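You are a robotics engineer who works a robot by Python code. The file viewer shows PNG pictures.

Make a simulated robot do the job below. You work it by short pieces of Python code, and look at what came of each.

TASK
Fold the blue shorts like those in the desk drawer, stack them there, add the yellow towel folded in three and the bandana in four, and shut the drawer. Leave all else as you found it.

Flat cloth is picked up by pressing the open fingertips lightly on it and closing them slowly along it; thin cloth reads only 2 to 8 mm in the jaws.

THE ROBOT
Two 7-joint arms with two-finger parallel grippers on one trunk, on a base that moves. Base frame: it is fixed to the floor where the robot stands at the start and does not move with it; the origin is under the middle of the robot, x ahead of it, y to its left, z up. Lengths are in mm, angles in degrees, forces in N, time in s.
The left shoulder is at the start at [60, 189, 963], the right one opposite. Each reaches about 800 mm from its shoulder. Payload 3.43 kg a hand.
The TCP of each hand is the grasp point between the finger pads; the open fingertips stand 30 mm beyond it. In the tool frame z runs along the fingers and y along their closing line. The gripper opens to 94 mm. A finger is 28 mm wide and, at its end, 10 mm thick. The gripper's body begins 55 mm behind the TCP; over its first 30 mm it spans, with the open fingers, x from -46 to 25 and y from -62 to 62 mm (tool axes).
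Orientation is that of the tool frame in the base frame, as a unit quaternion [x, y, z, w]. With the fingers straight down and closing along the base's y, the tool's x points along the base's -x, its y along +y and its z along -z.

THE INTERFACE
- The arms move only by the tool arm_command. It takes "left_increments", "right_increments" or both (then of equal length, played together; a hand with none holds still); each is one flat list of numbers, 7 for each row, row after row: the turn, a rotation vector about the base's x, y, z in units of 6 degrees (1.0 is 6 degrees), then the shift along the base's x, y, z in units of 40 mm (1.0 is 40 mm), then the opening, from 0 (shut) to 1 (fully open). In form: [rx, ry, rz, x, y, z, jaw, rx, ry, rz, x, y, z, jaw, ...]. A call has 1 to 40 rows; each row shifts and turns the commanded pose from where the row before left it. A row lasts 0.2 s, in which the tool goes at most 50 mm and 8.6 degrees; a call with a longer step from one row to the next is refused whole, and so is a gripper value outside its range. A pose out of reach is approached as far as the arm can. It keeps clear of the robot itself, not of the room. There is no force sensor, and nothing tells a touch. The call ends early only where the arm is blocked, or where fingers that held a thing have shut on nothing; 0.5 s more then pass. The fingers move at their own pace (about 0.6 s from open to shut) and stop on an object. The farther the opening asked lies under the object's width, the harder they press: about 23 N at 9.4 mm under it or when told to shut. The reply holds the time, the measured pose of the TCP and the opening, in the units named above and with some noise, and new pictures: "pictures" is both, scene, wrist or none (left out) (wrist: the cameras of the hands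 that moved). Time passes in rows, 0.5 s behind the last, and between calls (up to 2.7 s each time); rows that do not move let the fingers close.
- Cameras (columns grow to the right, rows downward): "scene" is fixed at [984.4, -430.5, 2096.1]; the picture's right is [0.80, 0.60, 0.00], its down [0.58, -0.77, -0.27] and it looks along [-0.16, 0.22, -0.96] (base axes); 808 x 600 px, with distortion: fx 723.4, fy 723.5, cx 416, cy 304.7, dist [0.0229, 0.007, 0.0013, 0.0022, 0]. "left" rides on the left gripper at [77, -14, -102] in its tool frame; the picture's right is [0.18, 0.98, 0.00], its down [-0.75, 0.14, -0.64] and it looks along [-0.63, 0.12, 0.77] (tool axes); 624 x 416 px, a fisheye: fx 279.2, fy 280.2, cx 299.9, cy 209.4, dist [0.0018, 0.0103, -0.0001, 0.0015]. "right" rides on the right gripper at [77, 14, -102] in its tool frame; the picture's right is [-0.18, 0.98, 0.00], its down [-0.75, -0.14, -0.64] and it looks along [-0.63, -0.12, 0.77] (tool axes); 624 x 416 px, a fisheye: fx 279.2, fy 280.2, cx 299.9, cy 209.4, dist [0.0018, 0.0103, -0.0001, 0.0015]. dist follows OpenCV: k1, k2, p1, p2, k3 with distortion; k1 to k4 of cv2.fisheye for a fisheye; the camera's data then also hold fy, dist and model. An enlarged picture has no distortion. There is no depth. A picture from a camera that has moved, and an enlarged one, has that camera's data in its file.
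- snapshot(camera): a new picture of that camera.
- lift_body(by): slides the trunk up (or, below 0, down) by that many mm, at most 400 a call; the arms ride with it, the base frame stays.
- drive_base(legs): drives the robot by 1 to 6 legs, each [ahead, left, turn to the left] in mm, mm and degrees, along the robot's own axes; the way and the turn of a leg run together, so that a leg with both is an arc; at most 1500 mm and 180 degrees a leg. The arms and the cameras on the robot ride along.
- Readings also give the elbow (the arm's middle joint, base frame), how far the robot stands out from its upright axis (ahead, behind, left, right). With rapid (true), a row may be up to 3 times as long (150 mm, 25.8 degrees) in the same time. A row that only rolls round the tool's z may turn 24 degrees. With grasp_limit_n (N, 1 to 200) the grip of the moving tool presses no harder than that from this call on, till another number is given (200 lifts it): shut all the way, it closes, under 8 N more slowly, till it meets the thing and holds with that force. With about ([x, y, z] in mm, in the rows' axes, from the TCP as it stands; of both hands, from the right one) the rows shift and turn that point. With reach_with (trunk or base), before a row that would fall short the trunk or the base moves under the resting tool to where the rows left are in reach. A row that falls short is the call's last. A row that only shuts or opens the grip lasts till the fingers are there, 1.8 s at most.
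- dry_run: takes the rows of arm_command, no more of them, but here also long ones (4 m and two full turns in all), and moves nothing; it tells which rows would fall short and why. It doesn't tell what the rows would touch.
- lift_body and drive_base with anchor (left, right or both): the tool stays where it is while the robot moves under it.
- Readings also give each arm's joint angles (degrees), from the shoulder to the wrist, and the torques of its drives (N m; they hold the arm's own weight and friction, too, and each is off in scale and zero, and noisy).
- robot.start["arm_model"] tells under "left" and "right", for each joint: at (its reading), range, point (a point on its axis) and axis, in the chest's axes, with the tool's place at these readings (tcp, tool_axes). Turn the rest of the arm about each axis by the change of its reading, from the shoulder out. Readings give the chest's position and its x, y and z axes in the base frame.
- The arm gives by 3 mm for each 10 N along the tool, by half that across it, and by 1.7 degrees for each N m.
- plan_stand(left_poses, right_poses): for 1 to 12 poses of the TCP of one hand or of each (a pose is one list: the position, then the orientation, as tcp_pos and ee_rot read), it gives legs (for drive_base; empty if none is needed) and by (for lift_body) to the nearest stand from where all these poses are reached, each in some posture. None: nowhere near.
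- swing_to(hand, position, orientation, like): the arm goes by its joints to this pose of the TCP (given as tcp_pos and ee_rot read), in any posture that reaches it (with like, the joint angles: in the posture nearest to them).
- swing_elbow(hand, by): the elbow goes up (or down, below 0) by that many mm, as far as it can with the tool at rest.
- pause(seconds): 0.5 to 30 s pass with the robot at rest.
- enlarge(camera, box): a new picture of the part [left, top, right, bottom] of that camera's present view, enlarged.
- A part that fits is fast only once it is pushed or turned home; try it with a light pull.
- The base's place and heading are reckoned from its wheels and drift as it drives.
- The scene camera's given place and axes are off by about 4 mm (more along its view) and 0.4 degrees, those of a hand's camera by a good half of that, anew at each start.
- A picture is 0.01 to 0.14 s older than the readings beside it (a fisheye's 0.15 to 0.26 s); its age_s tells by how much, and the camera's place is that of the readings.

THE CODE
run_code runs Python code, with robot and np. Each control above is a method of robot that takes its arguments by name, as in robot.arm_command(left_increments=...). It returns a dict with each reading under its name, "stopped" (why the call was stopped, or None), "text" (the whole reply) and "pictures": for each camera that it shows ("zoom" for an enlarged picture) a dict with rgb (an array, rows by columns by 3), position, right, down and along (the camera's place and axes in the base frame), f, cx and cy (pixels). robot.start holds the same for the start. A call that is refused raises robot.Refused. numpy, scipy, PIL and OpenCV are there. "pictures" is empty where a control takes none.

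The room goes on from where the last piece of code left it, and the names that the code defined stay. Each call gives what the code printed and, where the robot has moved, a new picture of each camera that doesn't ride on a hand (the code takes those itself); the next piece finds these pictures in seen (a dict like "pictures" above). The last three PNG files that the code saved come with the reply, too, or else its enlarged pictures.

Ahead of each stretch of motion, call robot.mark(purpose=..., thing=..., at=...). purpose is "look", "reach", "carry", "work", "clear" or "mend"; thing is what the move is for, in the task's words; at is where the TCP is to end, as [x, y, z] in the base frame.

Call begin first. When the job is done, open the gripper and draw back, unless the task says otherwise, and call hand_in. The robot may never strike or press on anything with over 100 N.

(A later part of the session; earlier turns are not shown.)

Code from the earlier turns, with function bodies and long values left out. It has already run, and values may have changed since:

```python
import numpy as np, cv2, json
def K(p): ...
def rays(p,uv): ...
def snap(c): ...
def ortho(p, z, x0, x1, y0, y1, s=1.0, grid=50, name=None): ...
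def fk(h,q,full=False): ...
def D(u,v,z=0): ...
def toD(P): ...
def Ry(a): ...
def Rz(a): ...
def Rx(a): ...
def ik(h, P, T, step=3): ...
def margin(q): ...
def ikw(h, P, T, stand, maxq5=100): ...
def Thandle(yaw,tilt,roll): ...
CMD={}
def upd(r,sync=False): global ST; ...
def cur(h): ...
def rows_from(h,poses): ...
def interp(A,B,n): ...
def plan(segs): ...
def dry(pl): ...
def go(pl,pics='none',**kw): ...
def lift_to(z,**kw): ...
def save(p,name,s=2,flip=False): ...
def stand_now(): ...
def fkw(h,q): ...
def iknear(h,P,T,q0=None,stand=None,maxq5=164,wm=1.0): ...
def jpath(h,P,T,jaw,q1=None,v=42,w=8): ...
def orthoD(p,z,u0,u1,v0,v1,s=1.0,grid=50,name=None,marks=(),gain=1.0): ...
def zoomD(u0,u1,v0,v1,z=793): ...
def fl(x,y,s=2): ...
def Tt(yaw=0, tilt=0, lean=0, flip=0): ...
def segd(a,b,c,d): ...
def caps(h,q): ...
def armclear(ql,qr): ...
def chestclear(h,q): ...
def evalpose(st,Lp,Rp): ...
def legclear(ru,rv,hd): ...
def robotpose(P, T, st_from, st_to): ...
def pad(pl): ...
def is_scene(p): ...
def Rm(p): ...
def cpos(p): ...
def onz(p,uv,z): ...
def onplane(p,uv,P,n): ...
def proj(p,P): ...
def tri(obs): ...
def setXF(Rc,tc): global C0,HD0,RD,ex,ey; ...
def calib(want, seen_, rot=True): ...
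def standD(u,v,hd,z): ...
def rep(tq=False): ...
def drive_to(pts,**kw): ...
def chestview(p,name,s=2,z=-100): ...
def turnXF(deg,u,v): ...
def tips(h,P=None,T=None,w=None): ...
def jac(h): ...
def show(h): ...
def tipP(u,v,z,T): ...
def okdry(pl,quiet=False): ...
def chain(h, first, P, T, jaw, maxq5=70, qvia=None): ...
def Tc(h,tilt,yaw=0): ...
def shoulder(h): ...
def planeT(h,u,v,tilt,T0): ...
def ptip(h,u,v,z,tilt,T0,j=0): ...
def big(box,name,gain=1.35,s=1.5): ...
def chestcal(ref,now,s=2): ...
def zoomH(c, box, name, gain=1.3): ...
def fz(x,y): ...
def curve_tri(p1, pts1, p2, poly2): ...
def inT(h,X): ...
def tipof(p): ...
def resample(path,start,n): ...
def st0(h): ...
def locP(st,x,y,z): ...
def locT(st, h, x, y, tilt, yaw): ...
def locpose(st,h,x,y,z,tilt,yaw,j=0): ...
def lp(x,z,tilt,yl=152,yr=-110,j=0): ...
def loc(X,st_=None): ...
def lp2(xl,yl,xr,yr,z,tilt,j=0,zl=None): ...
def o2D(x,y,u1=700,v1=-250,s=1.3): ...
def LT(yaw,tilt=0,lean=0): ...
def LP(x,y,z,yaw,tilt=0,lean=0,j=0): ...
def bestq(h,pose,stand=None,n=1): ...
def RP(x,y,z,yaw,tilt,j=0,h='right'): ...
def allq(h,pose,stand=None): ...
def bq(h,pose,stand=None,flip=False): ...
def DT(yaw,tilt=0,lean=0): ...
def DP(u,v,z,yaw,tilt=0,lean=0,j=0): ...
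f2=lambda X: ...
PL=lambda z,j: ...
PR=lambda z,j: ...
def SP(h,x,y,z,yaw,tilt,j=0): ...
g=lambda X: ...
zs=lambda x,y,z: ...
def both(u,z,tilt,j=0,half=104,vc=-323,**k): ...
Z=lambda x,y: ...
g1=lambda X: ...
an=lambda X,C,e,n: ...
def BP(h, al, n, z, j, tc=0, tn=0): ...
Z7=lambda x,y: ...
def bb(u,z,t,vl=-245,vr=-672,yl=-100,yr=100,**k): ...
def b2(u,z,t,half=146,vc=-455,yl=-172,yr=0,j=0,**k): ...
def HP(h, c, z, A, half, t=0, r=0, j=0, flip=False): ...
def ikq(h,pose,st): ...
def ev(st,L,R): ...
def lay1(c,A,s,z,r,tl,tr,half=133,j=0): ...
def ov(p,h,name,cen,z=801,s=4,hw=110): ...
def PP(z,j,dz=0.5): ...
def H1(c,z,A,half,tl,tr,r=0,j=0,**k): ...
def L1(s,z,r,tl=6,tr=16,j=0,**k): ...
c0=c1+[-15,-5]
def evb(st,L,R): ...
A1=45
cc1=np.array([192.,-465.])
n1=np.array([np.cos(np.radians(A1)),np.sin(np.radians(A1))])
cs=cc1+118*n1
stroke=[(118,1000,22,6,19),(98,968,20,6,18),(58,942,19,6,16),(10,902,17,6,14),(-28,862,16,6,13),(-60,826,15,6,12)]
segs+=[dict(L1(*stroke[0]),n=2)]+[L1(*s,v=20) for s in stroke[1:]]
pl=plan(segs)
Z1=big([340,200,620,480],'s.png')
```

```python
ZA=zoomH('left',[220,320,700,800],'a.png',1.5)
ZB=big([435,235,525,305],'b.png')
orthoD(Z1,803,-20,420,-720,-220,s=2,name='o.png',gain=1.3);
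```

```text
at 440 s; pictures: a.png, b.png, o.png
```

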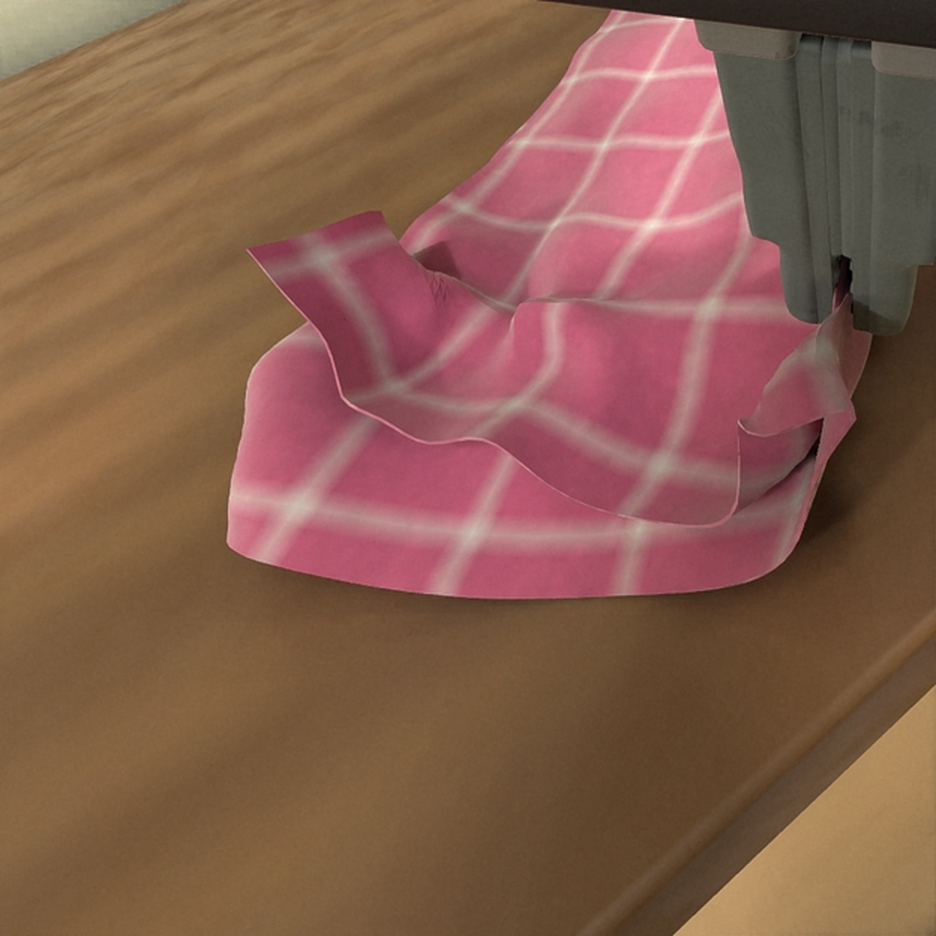

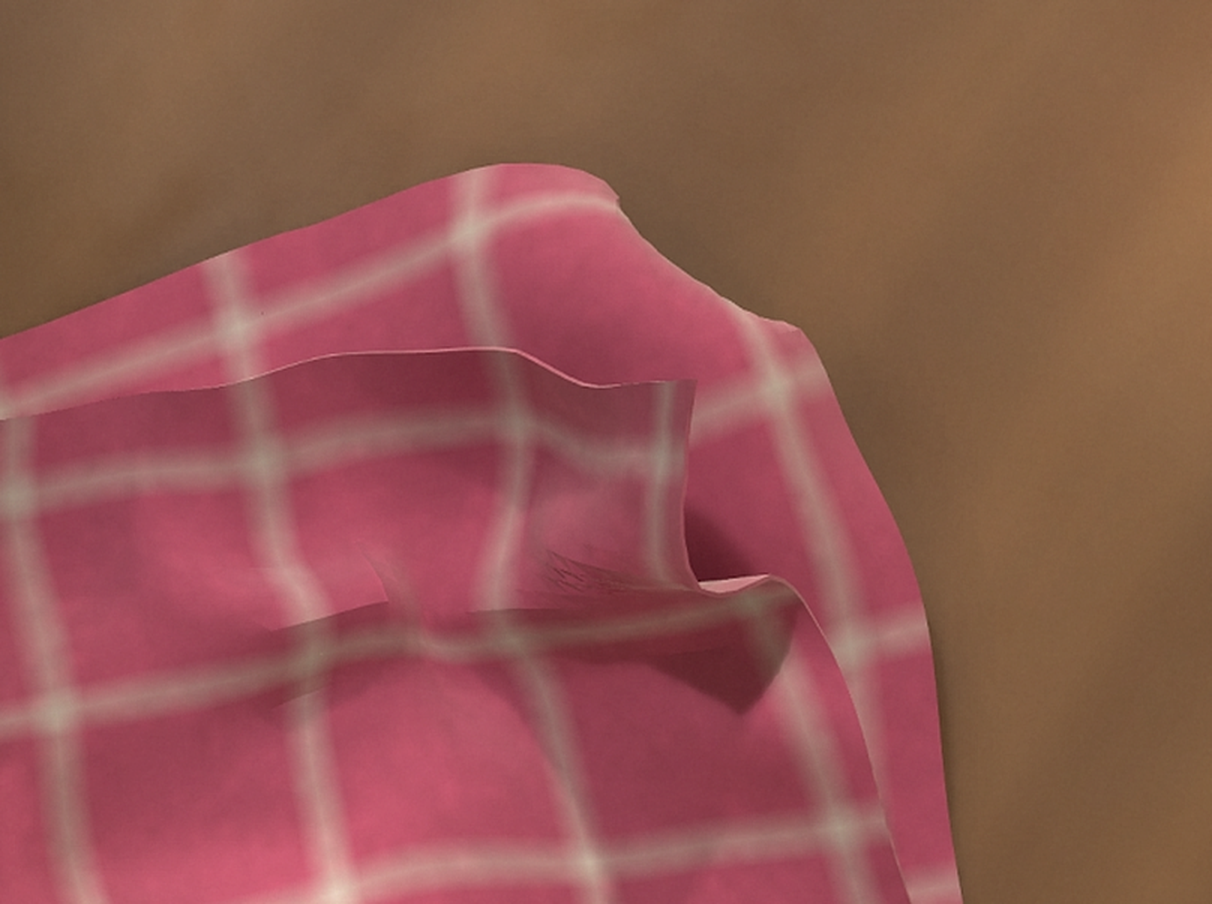

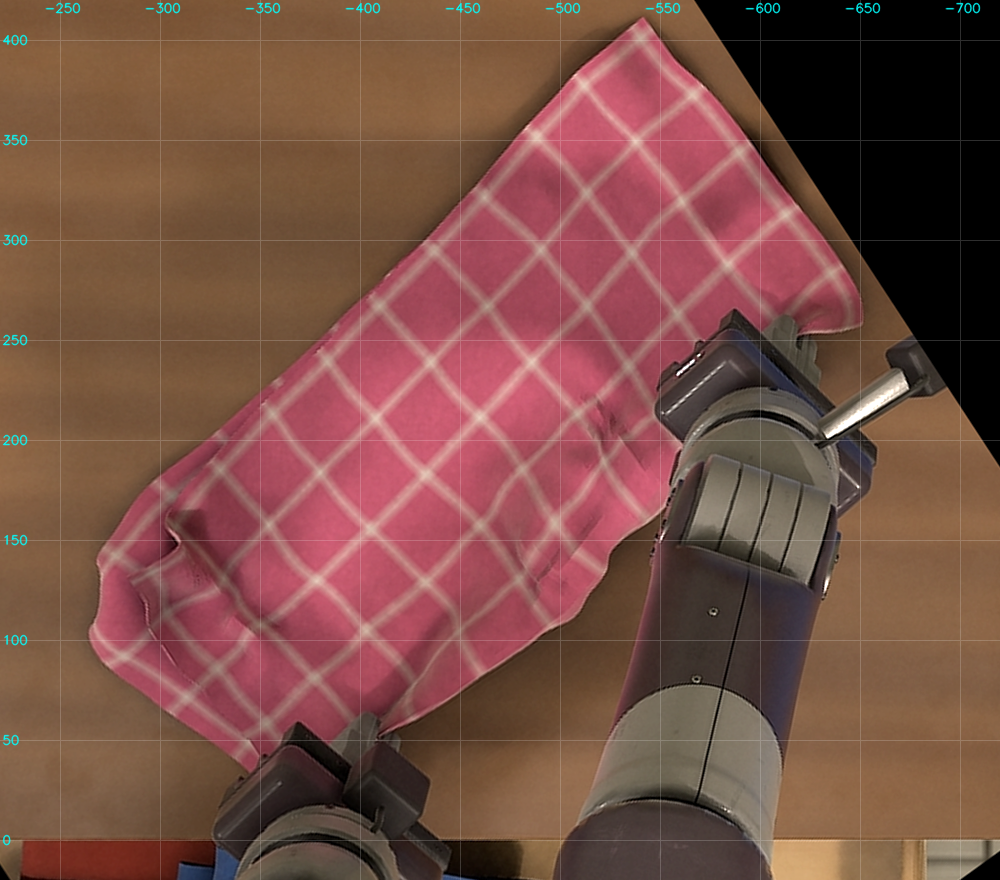

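```python
segs=[L1(-70,815,14,6,11,v=8),L1(-80,814,12,6,10,j=0.3,n=3),L1(-108,816,7,5,8,j=0.3,v=14),L1(-116,870,3,3,6,j=0.45,v=30)]
pl=plan(segs); robot.mark(purpose='clear',thing='bandana',at=segs[-1]['left'][0].tolist())
if okdry(pl): go(pl)
rep()
pl_=snap('left'); save(pl_,'l.png',1.6,True); pr_=snap('right'); save(pr_,'r.png',1.6,True); Z1=big([340,220,620,500],'s.png')
```

```text
left uvz [8.1, -446.7, 897.5] err [-0.2, 0.6, 0.6] 0.2 w 42.4 q [-40, 36, 40, 83, -10, 18, 4] 
right uvz [206.8, -643.8, 896.7] err [0.1, 2.0, -0.1] 0.3 w 42.6 q [7, 60, 16, 67, -2, 31, -140] 
t 443.0 base uv [-367.0, -385.0] hd -0.0 chest z 1208.2 stopped None
at 443 s; pictures: scene, l.png, r.png, s.png
```

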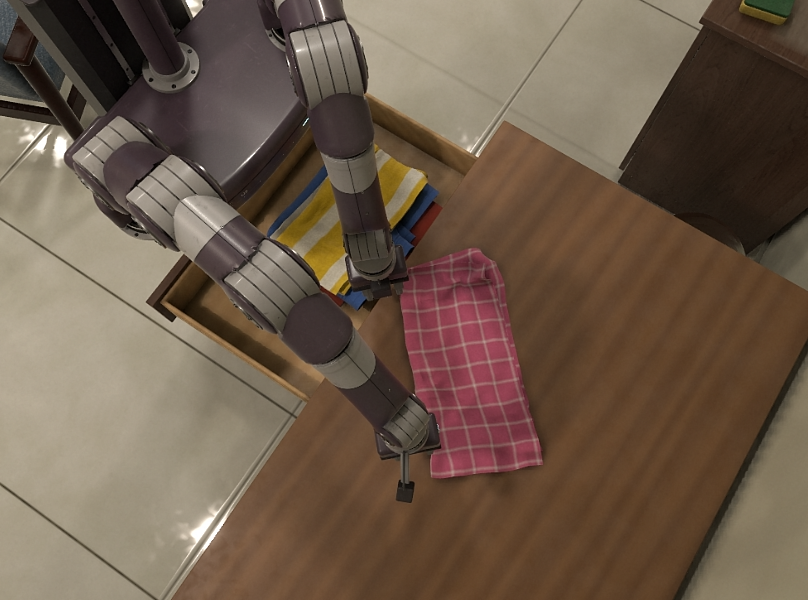

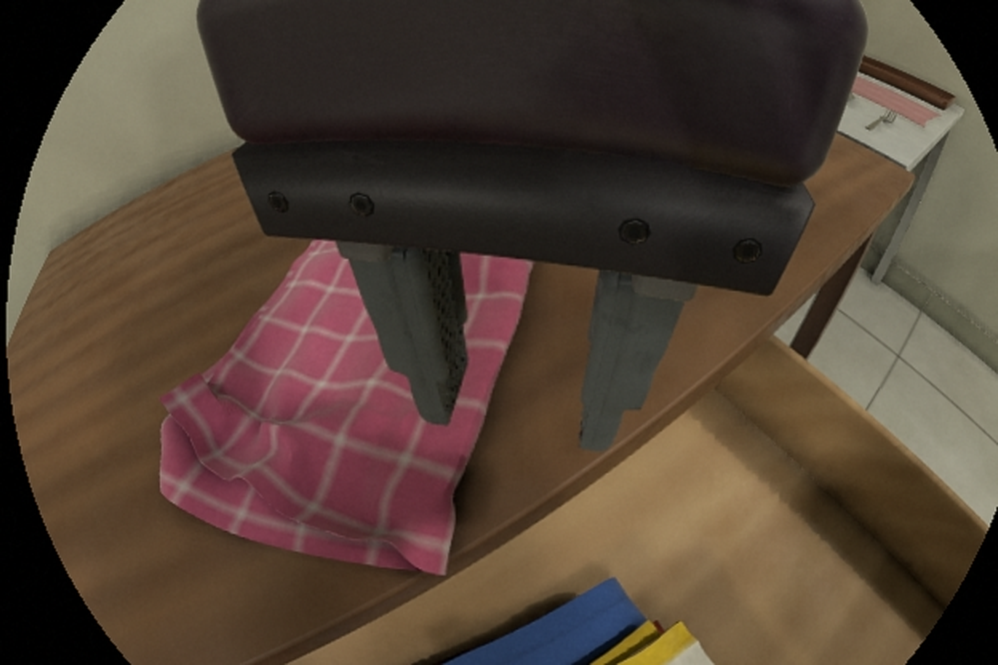

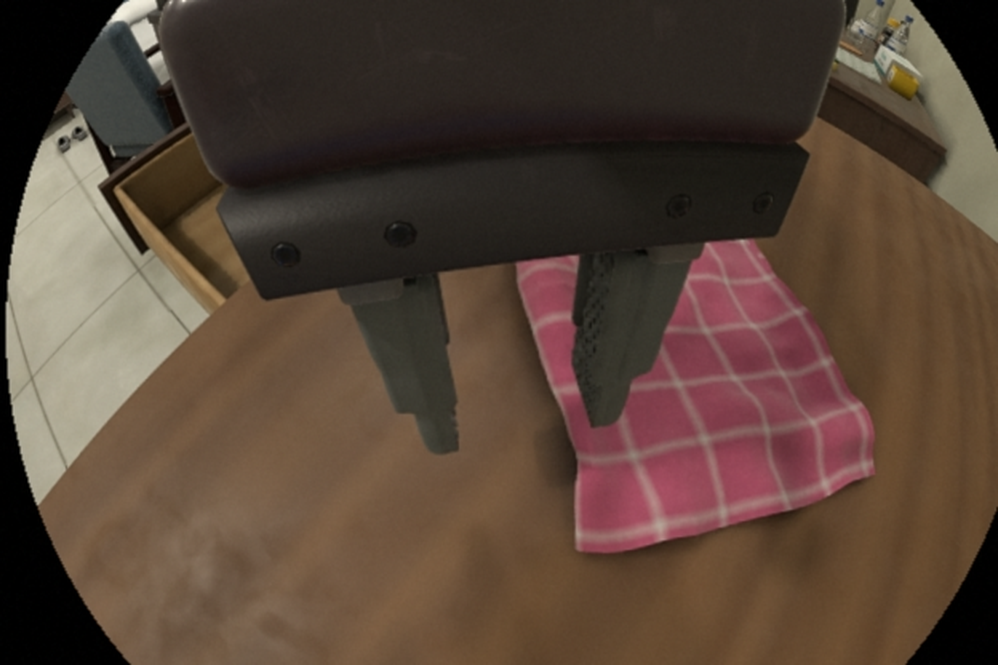

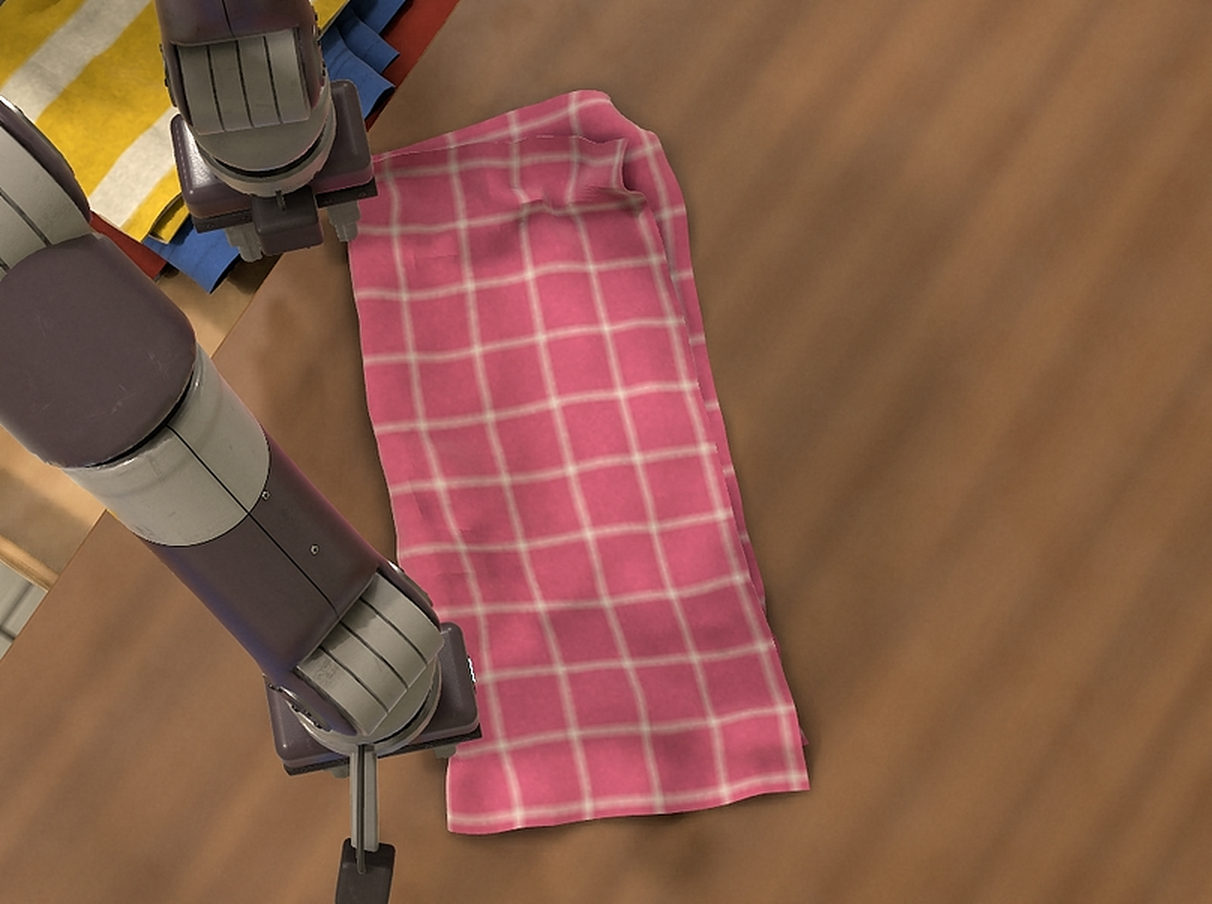

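```python
orthoD(Z1,804,-20,420,-720,-220,s=2,name='o.png',gain=1.3)
ZA=zoomH('left',[180,400,580,800],'a.png',1.5)
ZC=zoomH('right',[700,340,1140,780],'c.png',1.4)
```

```text
at 443 s; pictures: o.png, a.png, c.png
```

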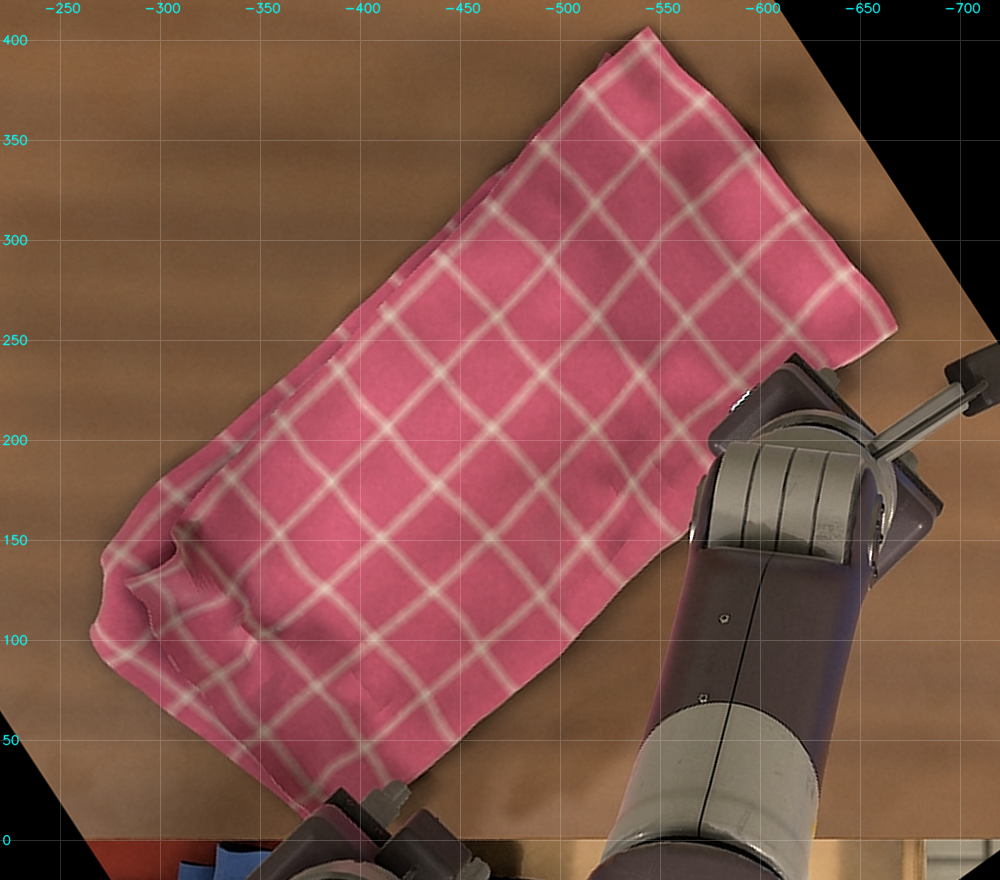

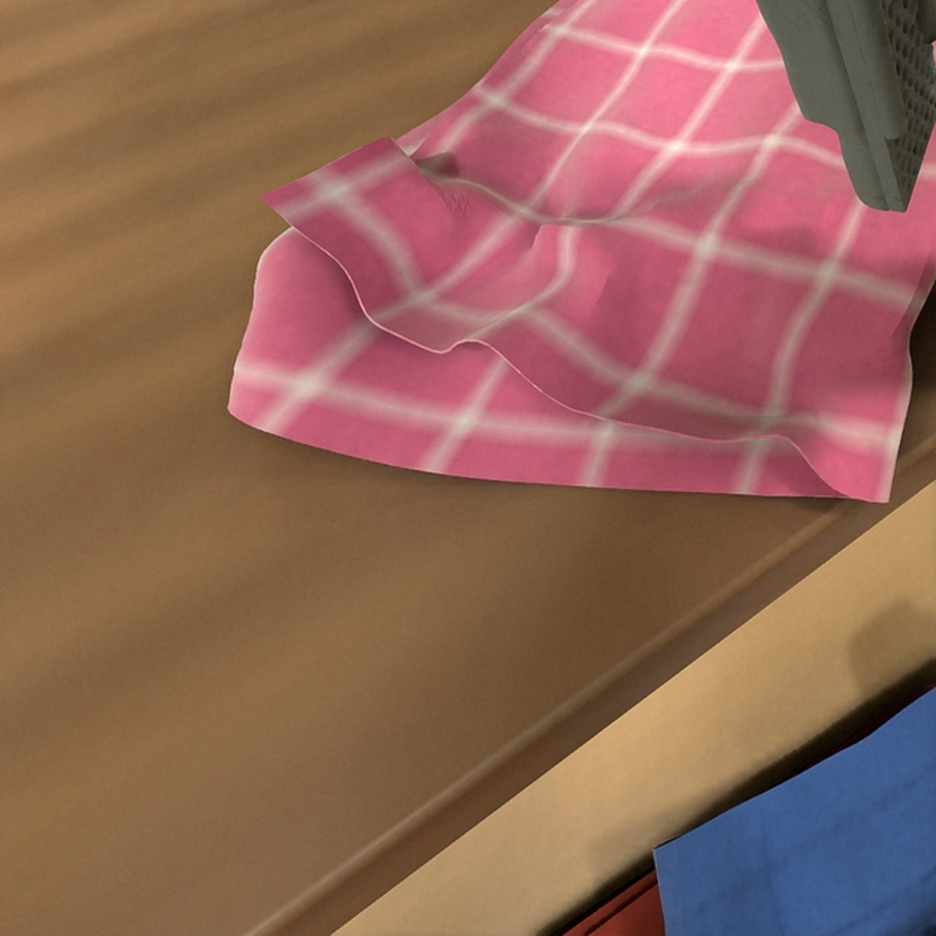

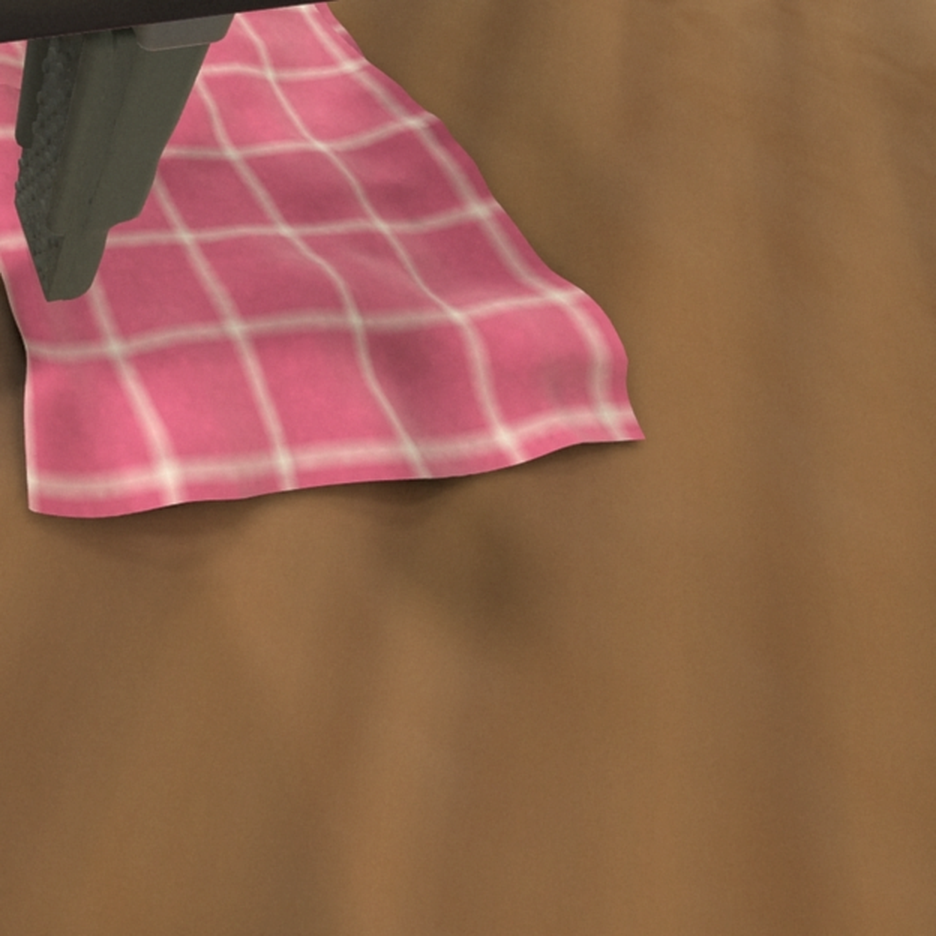

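```python
c2=np.array([193.5,-465.5]); B2=-45
for vb in (-505,-545,-585,-625):
    st=standD(-368,vb,0,1208)
    for tl,tr in ((0,-6),(-4,-10),(-8,-12),(-12,-16)):
        d=H1(c2,803,B2,56,tl,tr); d2=H1(c2+[-20,-10],990,B2+15,56,tl,tr)
        print(vb,tl,tr,evb(st,d['left'],d['right']),evb(st,d2['left'],d2['right'])[:3])
```

```text
-505 0 -6 (3, 30, 27, [-11, 92, -3, 40, 0, 52, -124], [-21, 71, 10, 69, 6, 25, -29]) (0, 15, 26)
-505 -4 -10 (9, 35, 27, [-13, 89, -4, 47, -5, 46, -119], [-20, 65, 20, 67, 13, 19, -36]) (4, 21, 26)
-505 -8 -12 (12, 39, 22, [-14, 83, 6, 45, -10, 42, -113], [-20, 65, 18, 70, 19, 16, -43]) (4, 22, 22)
-505 -12 -16 (17, 43, 21, [-16, 88, -8, 58, -17, 37, -106], [-19, 61, 26, 69, 36, 12, -61]) (6, 26, 21)
-545 0 -6 (4, 26, 27, [-7, 87, 4, 39, 0, 50, -128], [-25, 73, 11, 62, 4, 28, -23]) (2, 13, 26)
-545 -4 -10 (11, 34, 27, [-9, 84, 4, 46, -5, 44, -123], [-25, 72, 10, 69, 10, 21, -29]) (4, 18, 26)
-545 -8 -12 (17, 35, 22, [-10, 86, -4, 57, -11, 38, -117], [-24, 66, 21, 63, 13, 19, -32]) (7, 21, 22)
-545 -12 -16 (20, 42, 21, [-12, 81, 4, 55, -18, 35, -109], [-24, 66, 19, 69, 28, 12, -48]) (9, 25, 21)
-585 0 -6 (6, 22, 27, [-3, 87, 1, 44, 0, 48, -132], [-29, 79, 3, 60, 3, 32, -18]) (2, 11, 26)
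-585 -4 -10 (13, 30, 27, [-4, 84, 1, 51, -5, 41, -127], [-29, 76, 5, 65, 7, 25, -22]) (6, 17, 26)
-585 -8 -12 (17, 32, 22, [-6, 78, 10, 49, -10, 37, -121], [-29, 70, 19, 58, 9, 23, -24]) (9, 20, 22)
-585 -12 -16 (23, 39, 21, [-7, 80, 4, 59, -18, 32, -113], [-28, 68, 18, 64, 18, 15, -33]) (10, 24, 21)
-625 0 -6 (6, 16, 25, [1, 85, 3, 43, 0, 48, -136], [-33, 85, -1, 52, 2, 38, -13]) (3, 8, 26)
-625 -4 -10 (13, 24, 26, [0, 82, 5, 49, -4, 41, -132], [-33, 79, 8, 54, 4, 30, -16]) (6, 13, 26)
-625 -8 -12 (20, 28, 22, [-1, 81, 2, 57, -10, 35, -126], [-33, 77, 10, 56, 6, 26, -17]) (10, 17, 22)
-625 -12 -16 (23, 36, 21, [-3, 76, 11, 55, -17, 31, -118], [-32, 74, 11, 61, 11, 19, -23]) (13, 21, 21)
at 443 s; pictures: none, as the robot has not moved
```

```python
def hpts(p):
    P,T,j=p; w=j*47+14
    A=[(x,y,z) for x in np.linspace(-46,28,6) for y in np.linspace(-62,62,9) for z in (-55,-85,-125)]
    A+=[(x,y,z) for x in (-14,14) for y in (-w,0,w) for z in (30,0,-30)]
    A+=[(x,y,z) for x in (62,95) for y in (-30,30) for z in (-90,-130)]
    return P+np.array(A,float)@T.T
def hclear(L,R):
    a=hpts(L);b=hpts(R); return float(np.min(np.linalg.norm(a[:,None]-b[None],axis=2)))
robot.mark(purpose='reach',thing='bandana',at=D(233,-426,830).tolist())
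c_before={h:CMD[h] for h in CMD}
r=drive_to([(-368,-545,None)],anchor='both'); rep()
d=H1(c2,858,B2,57,-5,-9,0,0.7)
a_=interp(st0('left'),d['left'],12); b_=interp(st0('right'),d['right'],14)
pl=pad(dict(left=a_,right=b_))
print([int(hclear(l,r_)) for l,r_ in zip(pl['left'],pl['right'])])
print([evb(stand_now(),l,r_)[:3] for l,r_ in zip(pl['left'],pl['right'])][::2])
print(okdry(pl))
```

```text
left uvz [9.2, -445.2, 897.3] err [0.0, 0.0, 0.0] 0.0 w 42.4 q [-17, 27, 46, 98, -16, 5, -13] 
right uvz [206.2, -642.3, 897.7] err [0.0, 0.0, 0.0] 0.0 w 42.6 q [-12, 61, 15, 65, -6, 33, -118] 
t 446.7 base uv [-370.0, -540.0] hd -0.4 chest z 1208.3 stopped None
[158, 135, 112, 91, 72, 55, 41, 31, 24, 22, 23, 26, 28, 30]
[(47, 22, 122), (44, 21, 112), (37, 23, 77), (31, 24, 49), (25, 24, 30), (17, 27, 26), (13, 28, 28)]
True
at 447 s; pictures: scene
```

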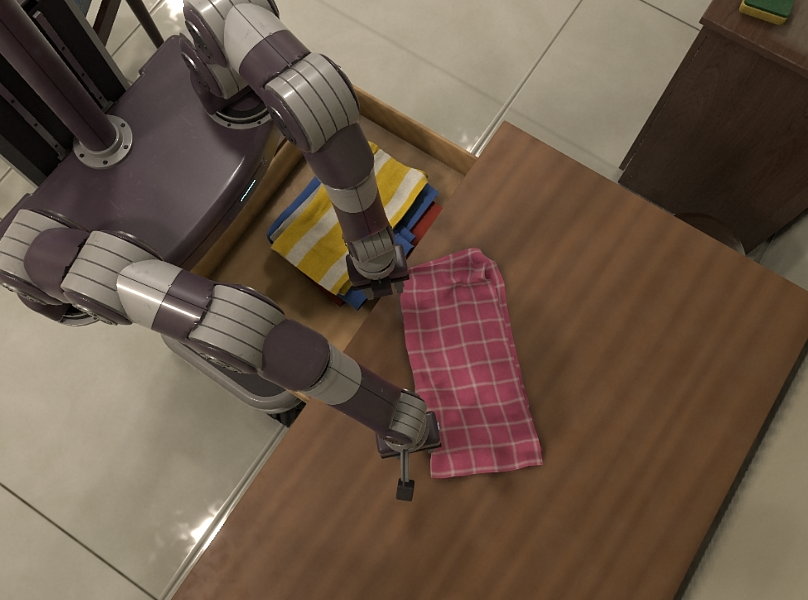

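```python
a_=interp(st0('left'),d['left'],12); b_=interp(st0('right'),d['right'],15)
pl=pad(dict(left=a_,right=b_))
if okdry(pl): go(pl)
rep()
pl_=snap('left'); pr_=snap('right'); ps=snap('scene')
qL=toD(tipof(d['left']))[:2]; qR=toD(tipof(d['right']))[:2]
orthoD(pl_,803,-20,420,-700,-240,s=2.1,grid=50,name='l.png',gain=1.3,marks=[qL,qR]); orthoD(pr_,803,-20,420,-700,-240,s=2.1,grid=50,name='r.png',gain=1.2,marks=[qL,qR]); save(ps,'s.png',1.6)
```

```text
left uvz [232.1, -427.4, 884.7] err [-0.0, -0.5, -0.2] 0.1 w 66.6 q [-9, 70, 9, 55, -6, 42, -121] 
right uvz [150.7, -510.2, 883.8] err [0.5, -1.4, -0.9] 0.3 w 64.7 q [-25, 58, 19, 69, 7, 25, -27] 
t 450.9 base uv [-370.0, -540.0] hd -0.4 chest z 1208.2 stopped None
at 451 s; pictures: scene, l.png, r.png, s.png
```

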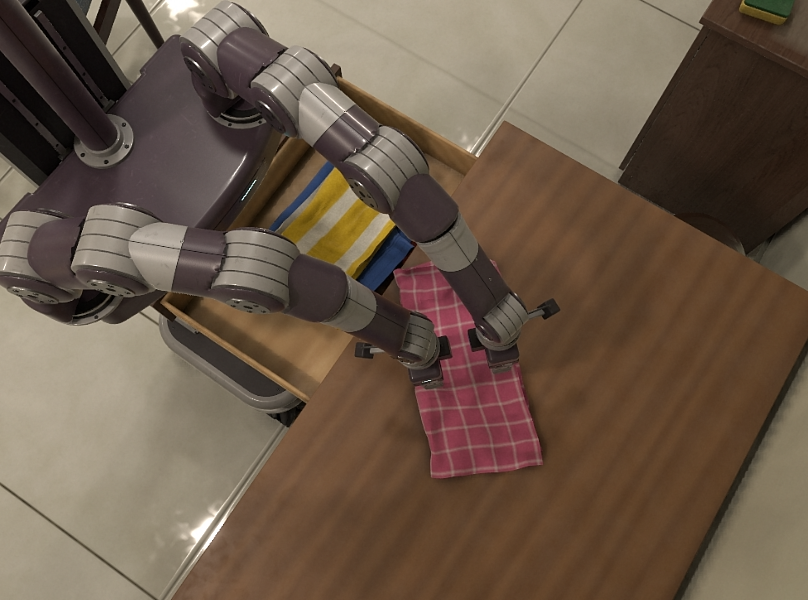

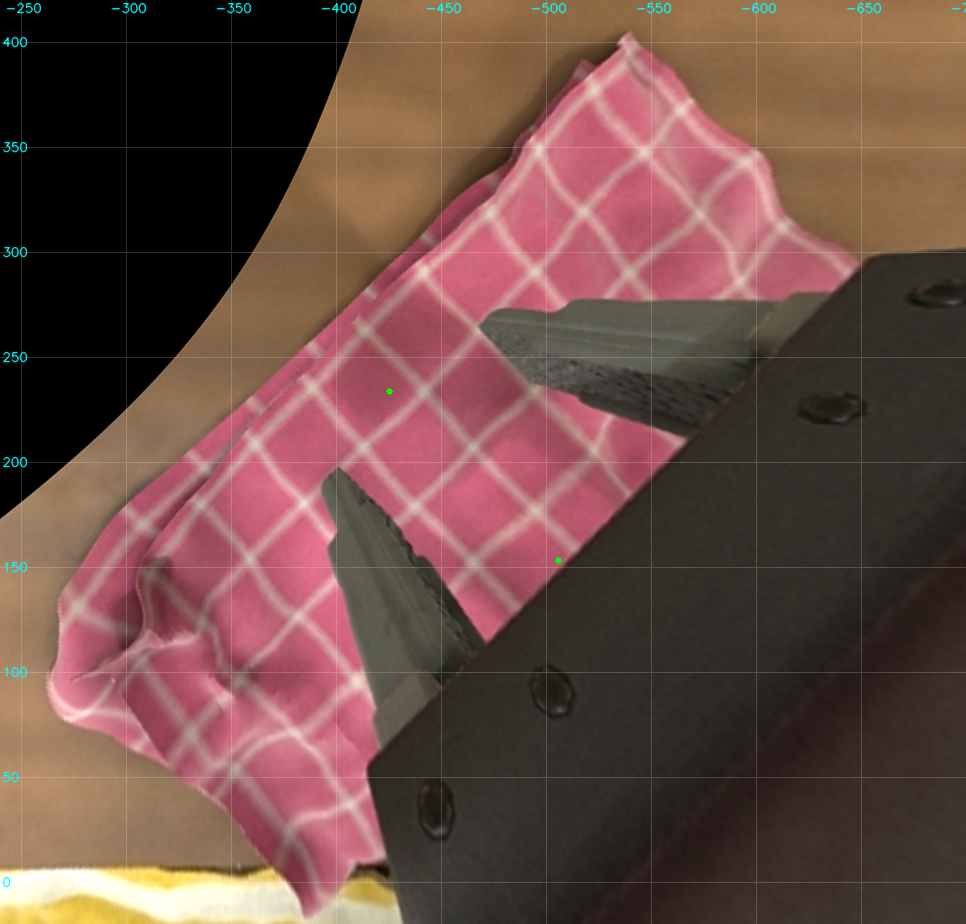

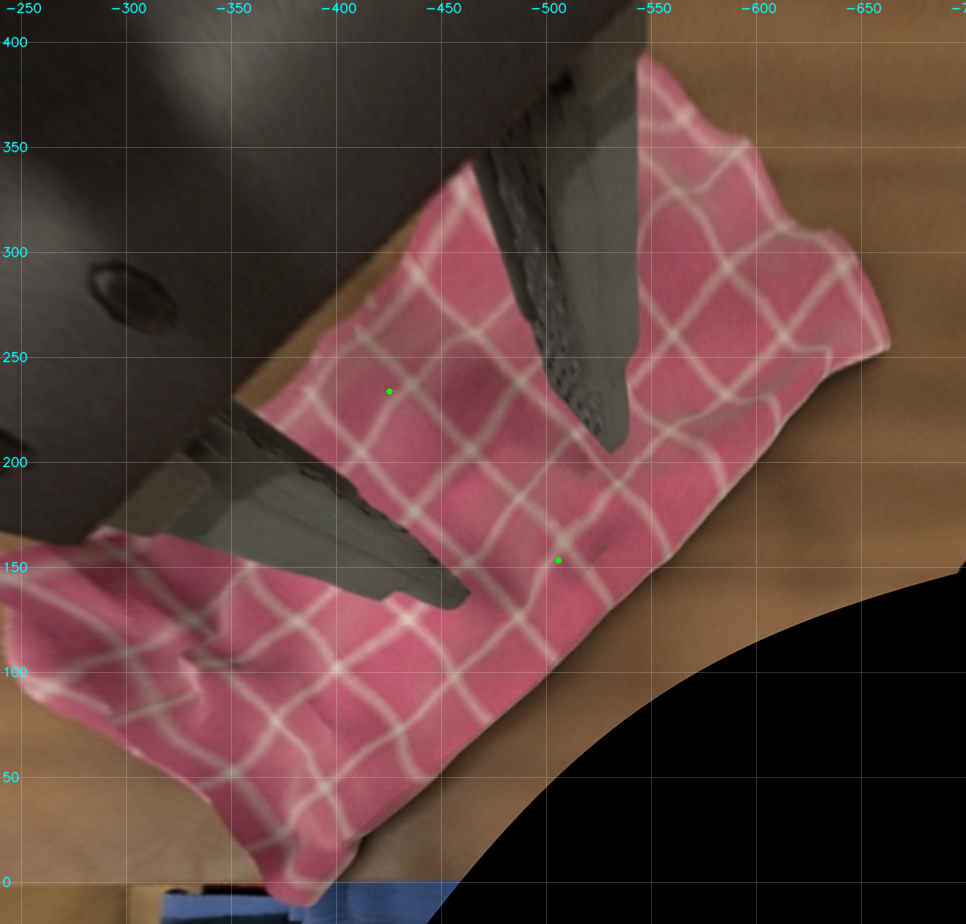

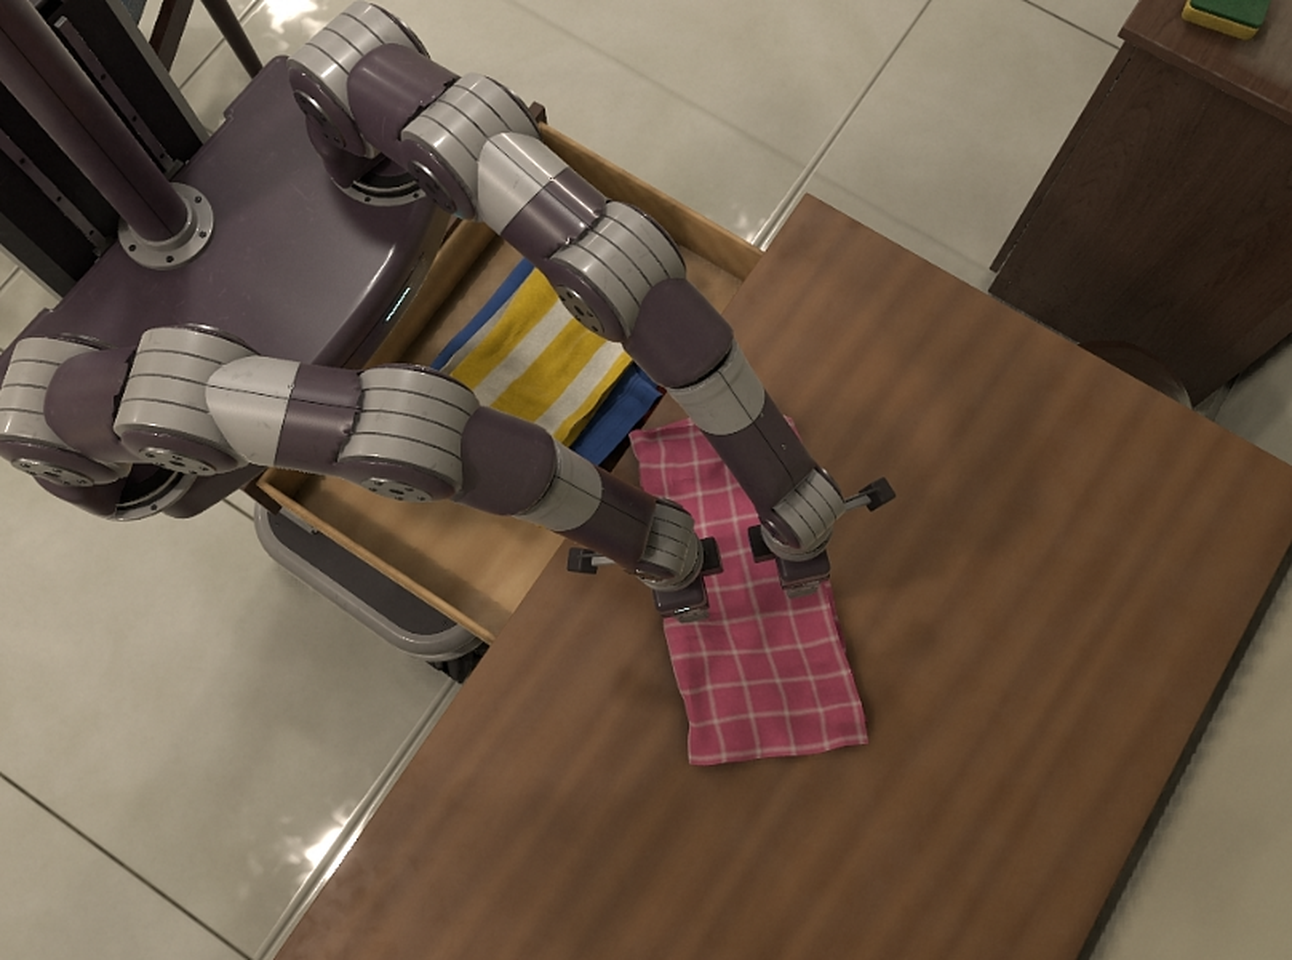

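```python
c2=np.array([194.5,-466.5])
def P2(z,j,dz=0.3,**k): return dict(left=HP('left',c2,z,B2,57,-5,0,j),right=HP('right',c2,z+dz,B2,57,-9,0,j),**k)
pl=plan([P2(814,0.7,v=22),P2(802.5,0.7,v=6)])
if okdry(pl): go(pl)
rep(True)
save(snap('left'),'l.png',1.6,True); save(snap('right'),'r.png',1.6,True)
```

```text
left uvz [233.4, -429.1, 830.8] err [0.3, -1.3, 1.4] 0.2 w 63.4 q [-9, 81, 7, 47, -6, 42, -121] ('tq', [-0.16, -15.75, -8.04, -3.41, 0.07, 0.01, -0.09])
right uvz [151.5, -510.9, 832.0] err [0.3, -1.2, 2.5] 0.3 w 64.7 q [-25, 67, 19, 62, 8, 23, -28] ('tq', [-0.78, -20.26, -9.7, -2.15, -0.23, -0.21, -0.02])
t 452.4 base uv [-370.0, -540.0] hd -0.4 chest z 1208.4 stopped None
at 452 s; pictures: scene, l.png, r.png
```

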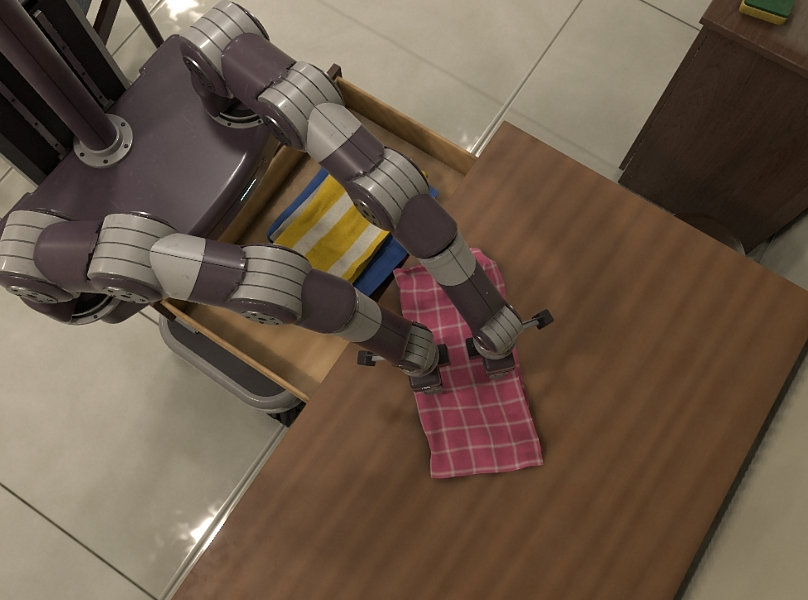

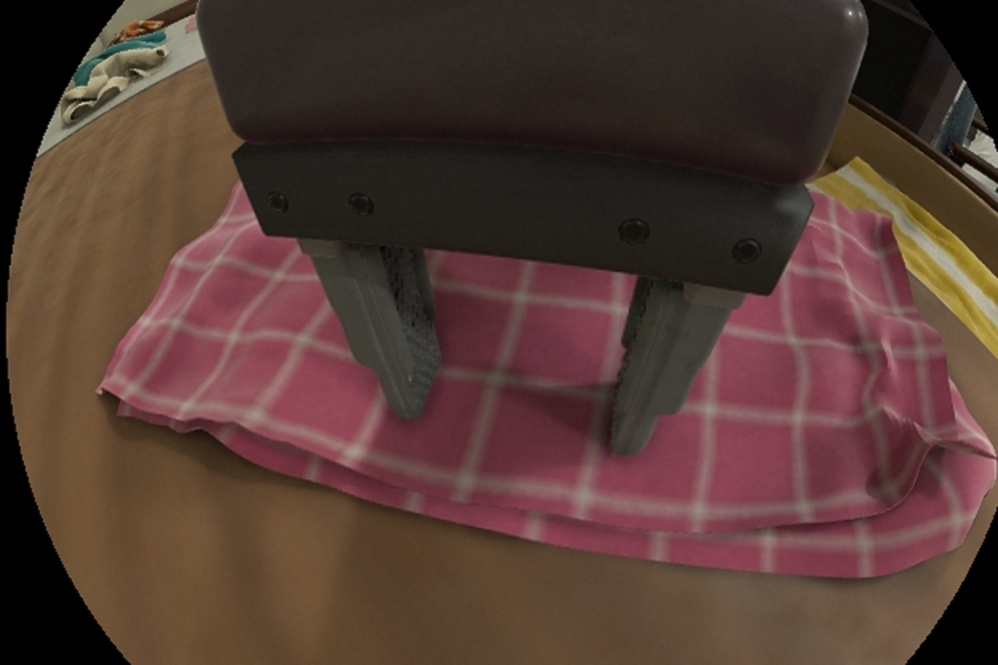

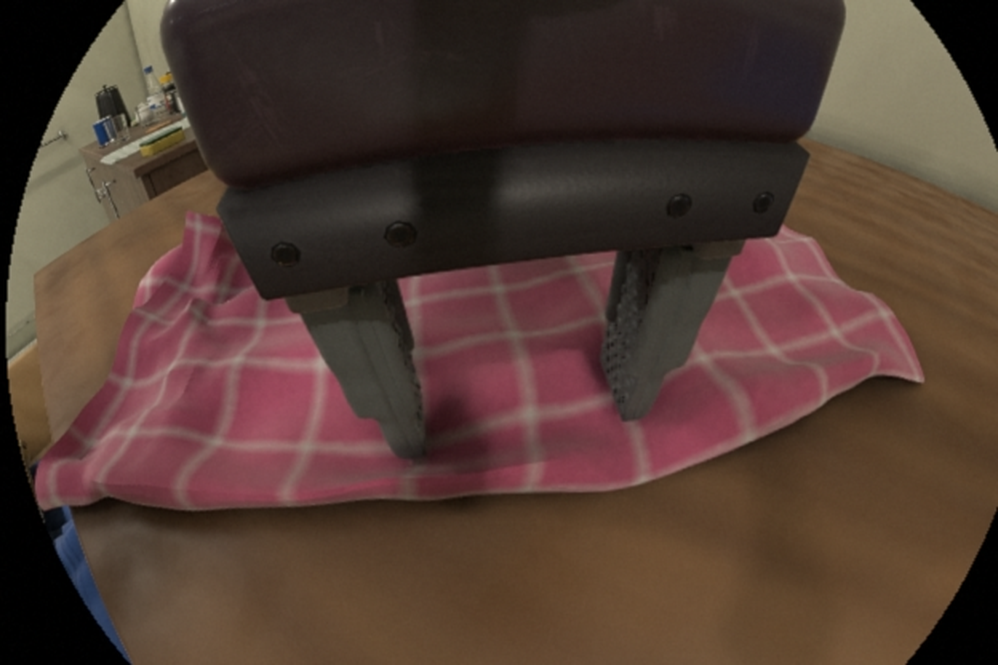

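```python
robot.mark(purpose='work',thing='bandana',at=D(233,-429,829).tolist())
r=go([P2(801.2,0.68,dz=0.8,n=1),P2(801.2,0.0,dz=0.8,n=11),P2(801.2,0.0,dz=0.8,n=1)])
rep(True)
save(snap('left'),'l.png',1.6,True); save(snap('right'),'r.png',1.6,True); Z1=big([340,220,620,500],'s.png')
```

```text
left uvz [232.9, -429.4, 830.8] err [-0.2, -1.5, 2.7] 0.2 w 11.4 q [-9, 81, 7, 47, -6, 42, -121] ('tq', [0.1, -14.39, -7.2, -2.89, 0.04, -0.45, -0.03])
right uvz [151.9, -510.4, 832.0] err [0.6, -0.6, 3.3] 0.4 w 2.9 q [-25, 67, 19, 62, 8, 24, -28] ('tq', [-0.08, -19.25, -8.68, -1.71, -0.28, -0.09, -0.04])
t 466.7 base uv [-370.0, -540.0] hd -0.4 chest z 1208.3 stopped None
at 467 s; pictures: scene, l.png, r.png, s.png
```

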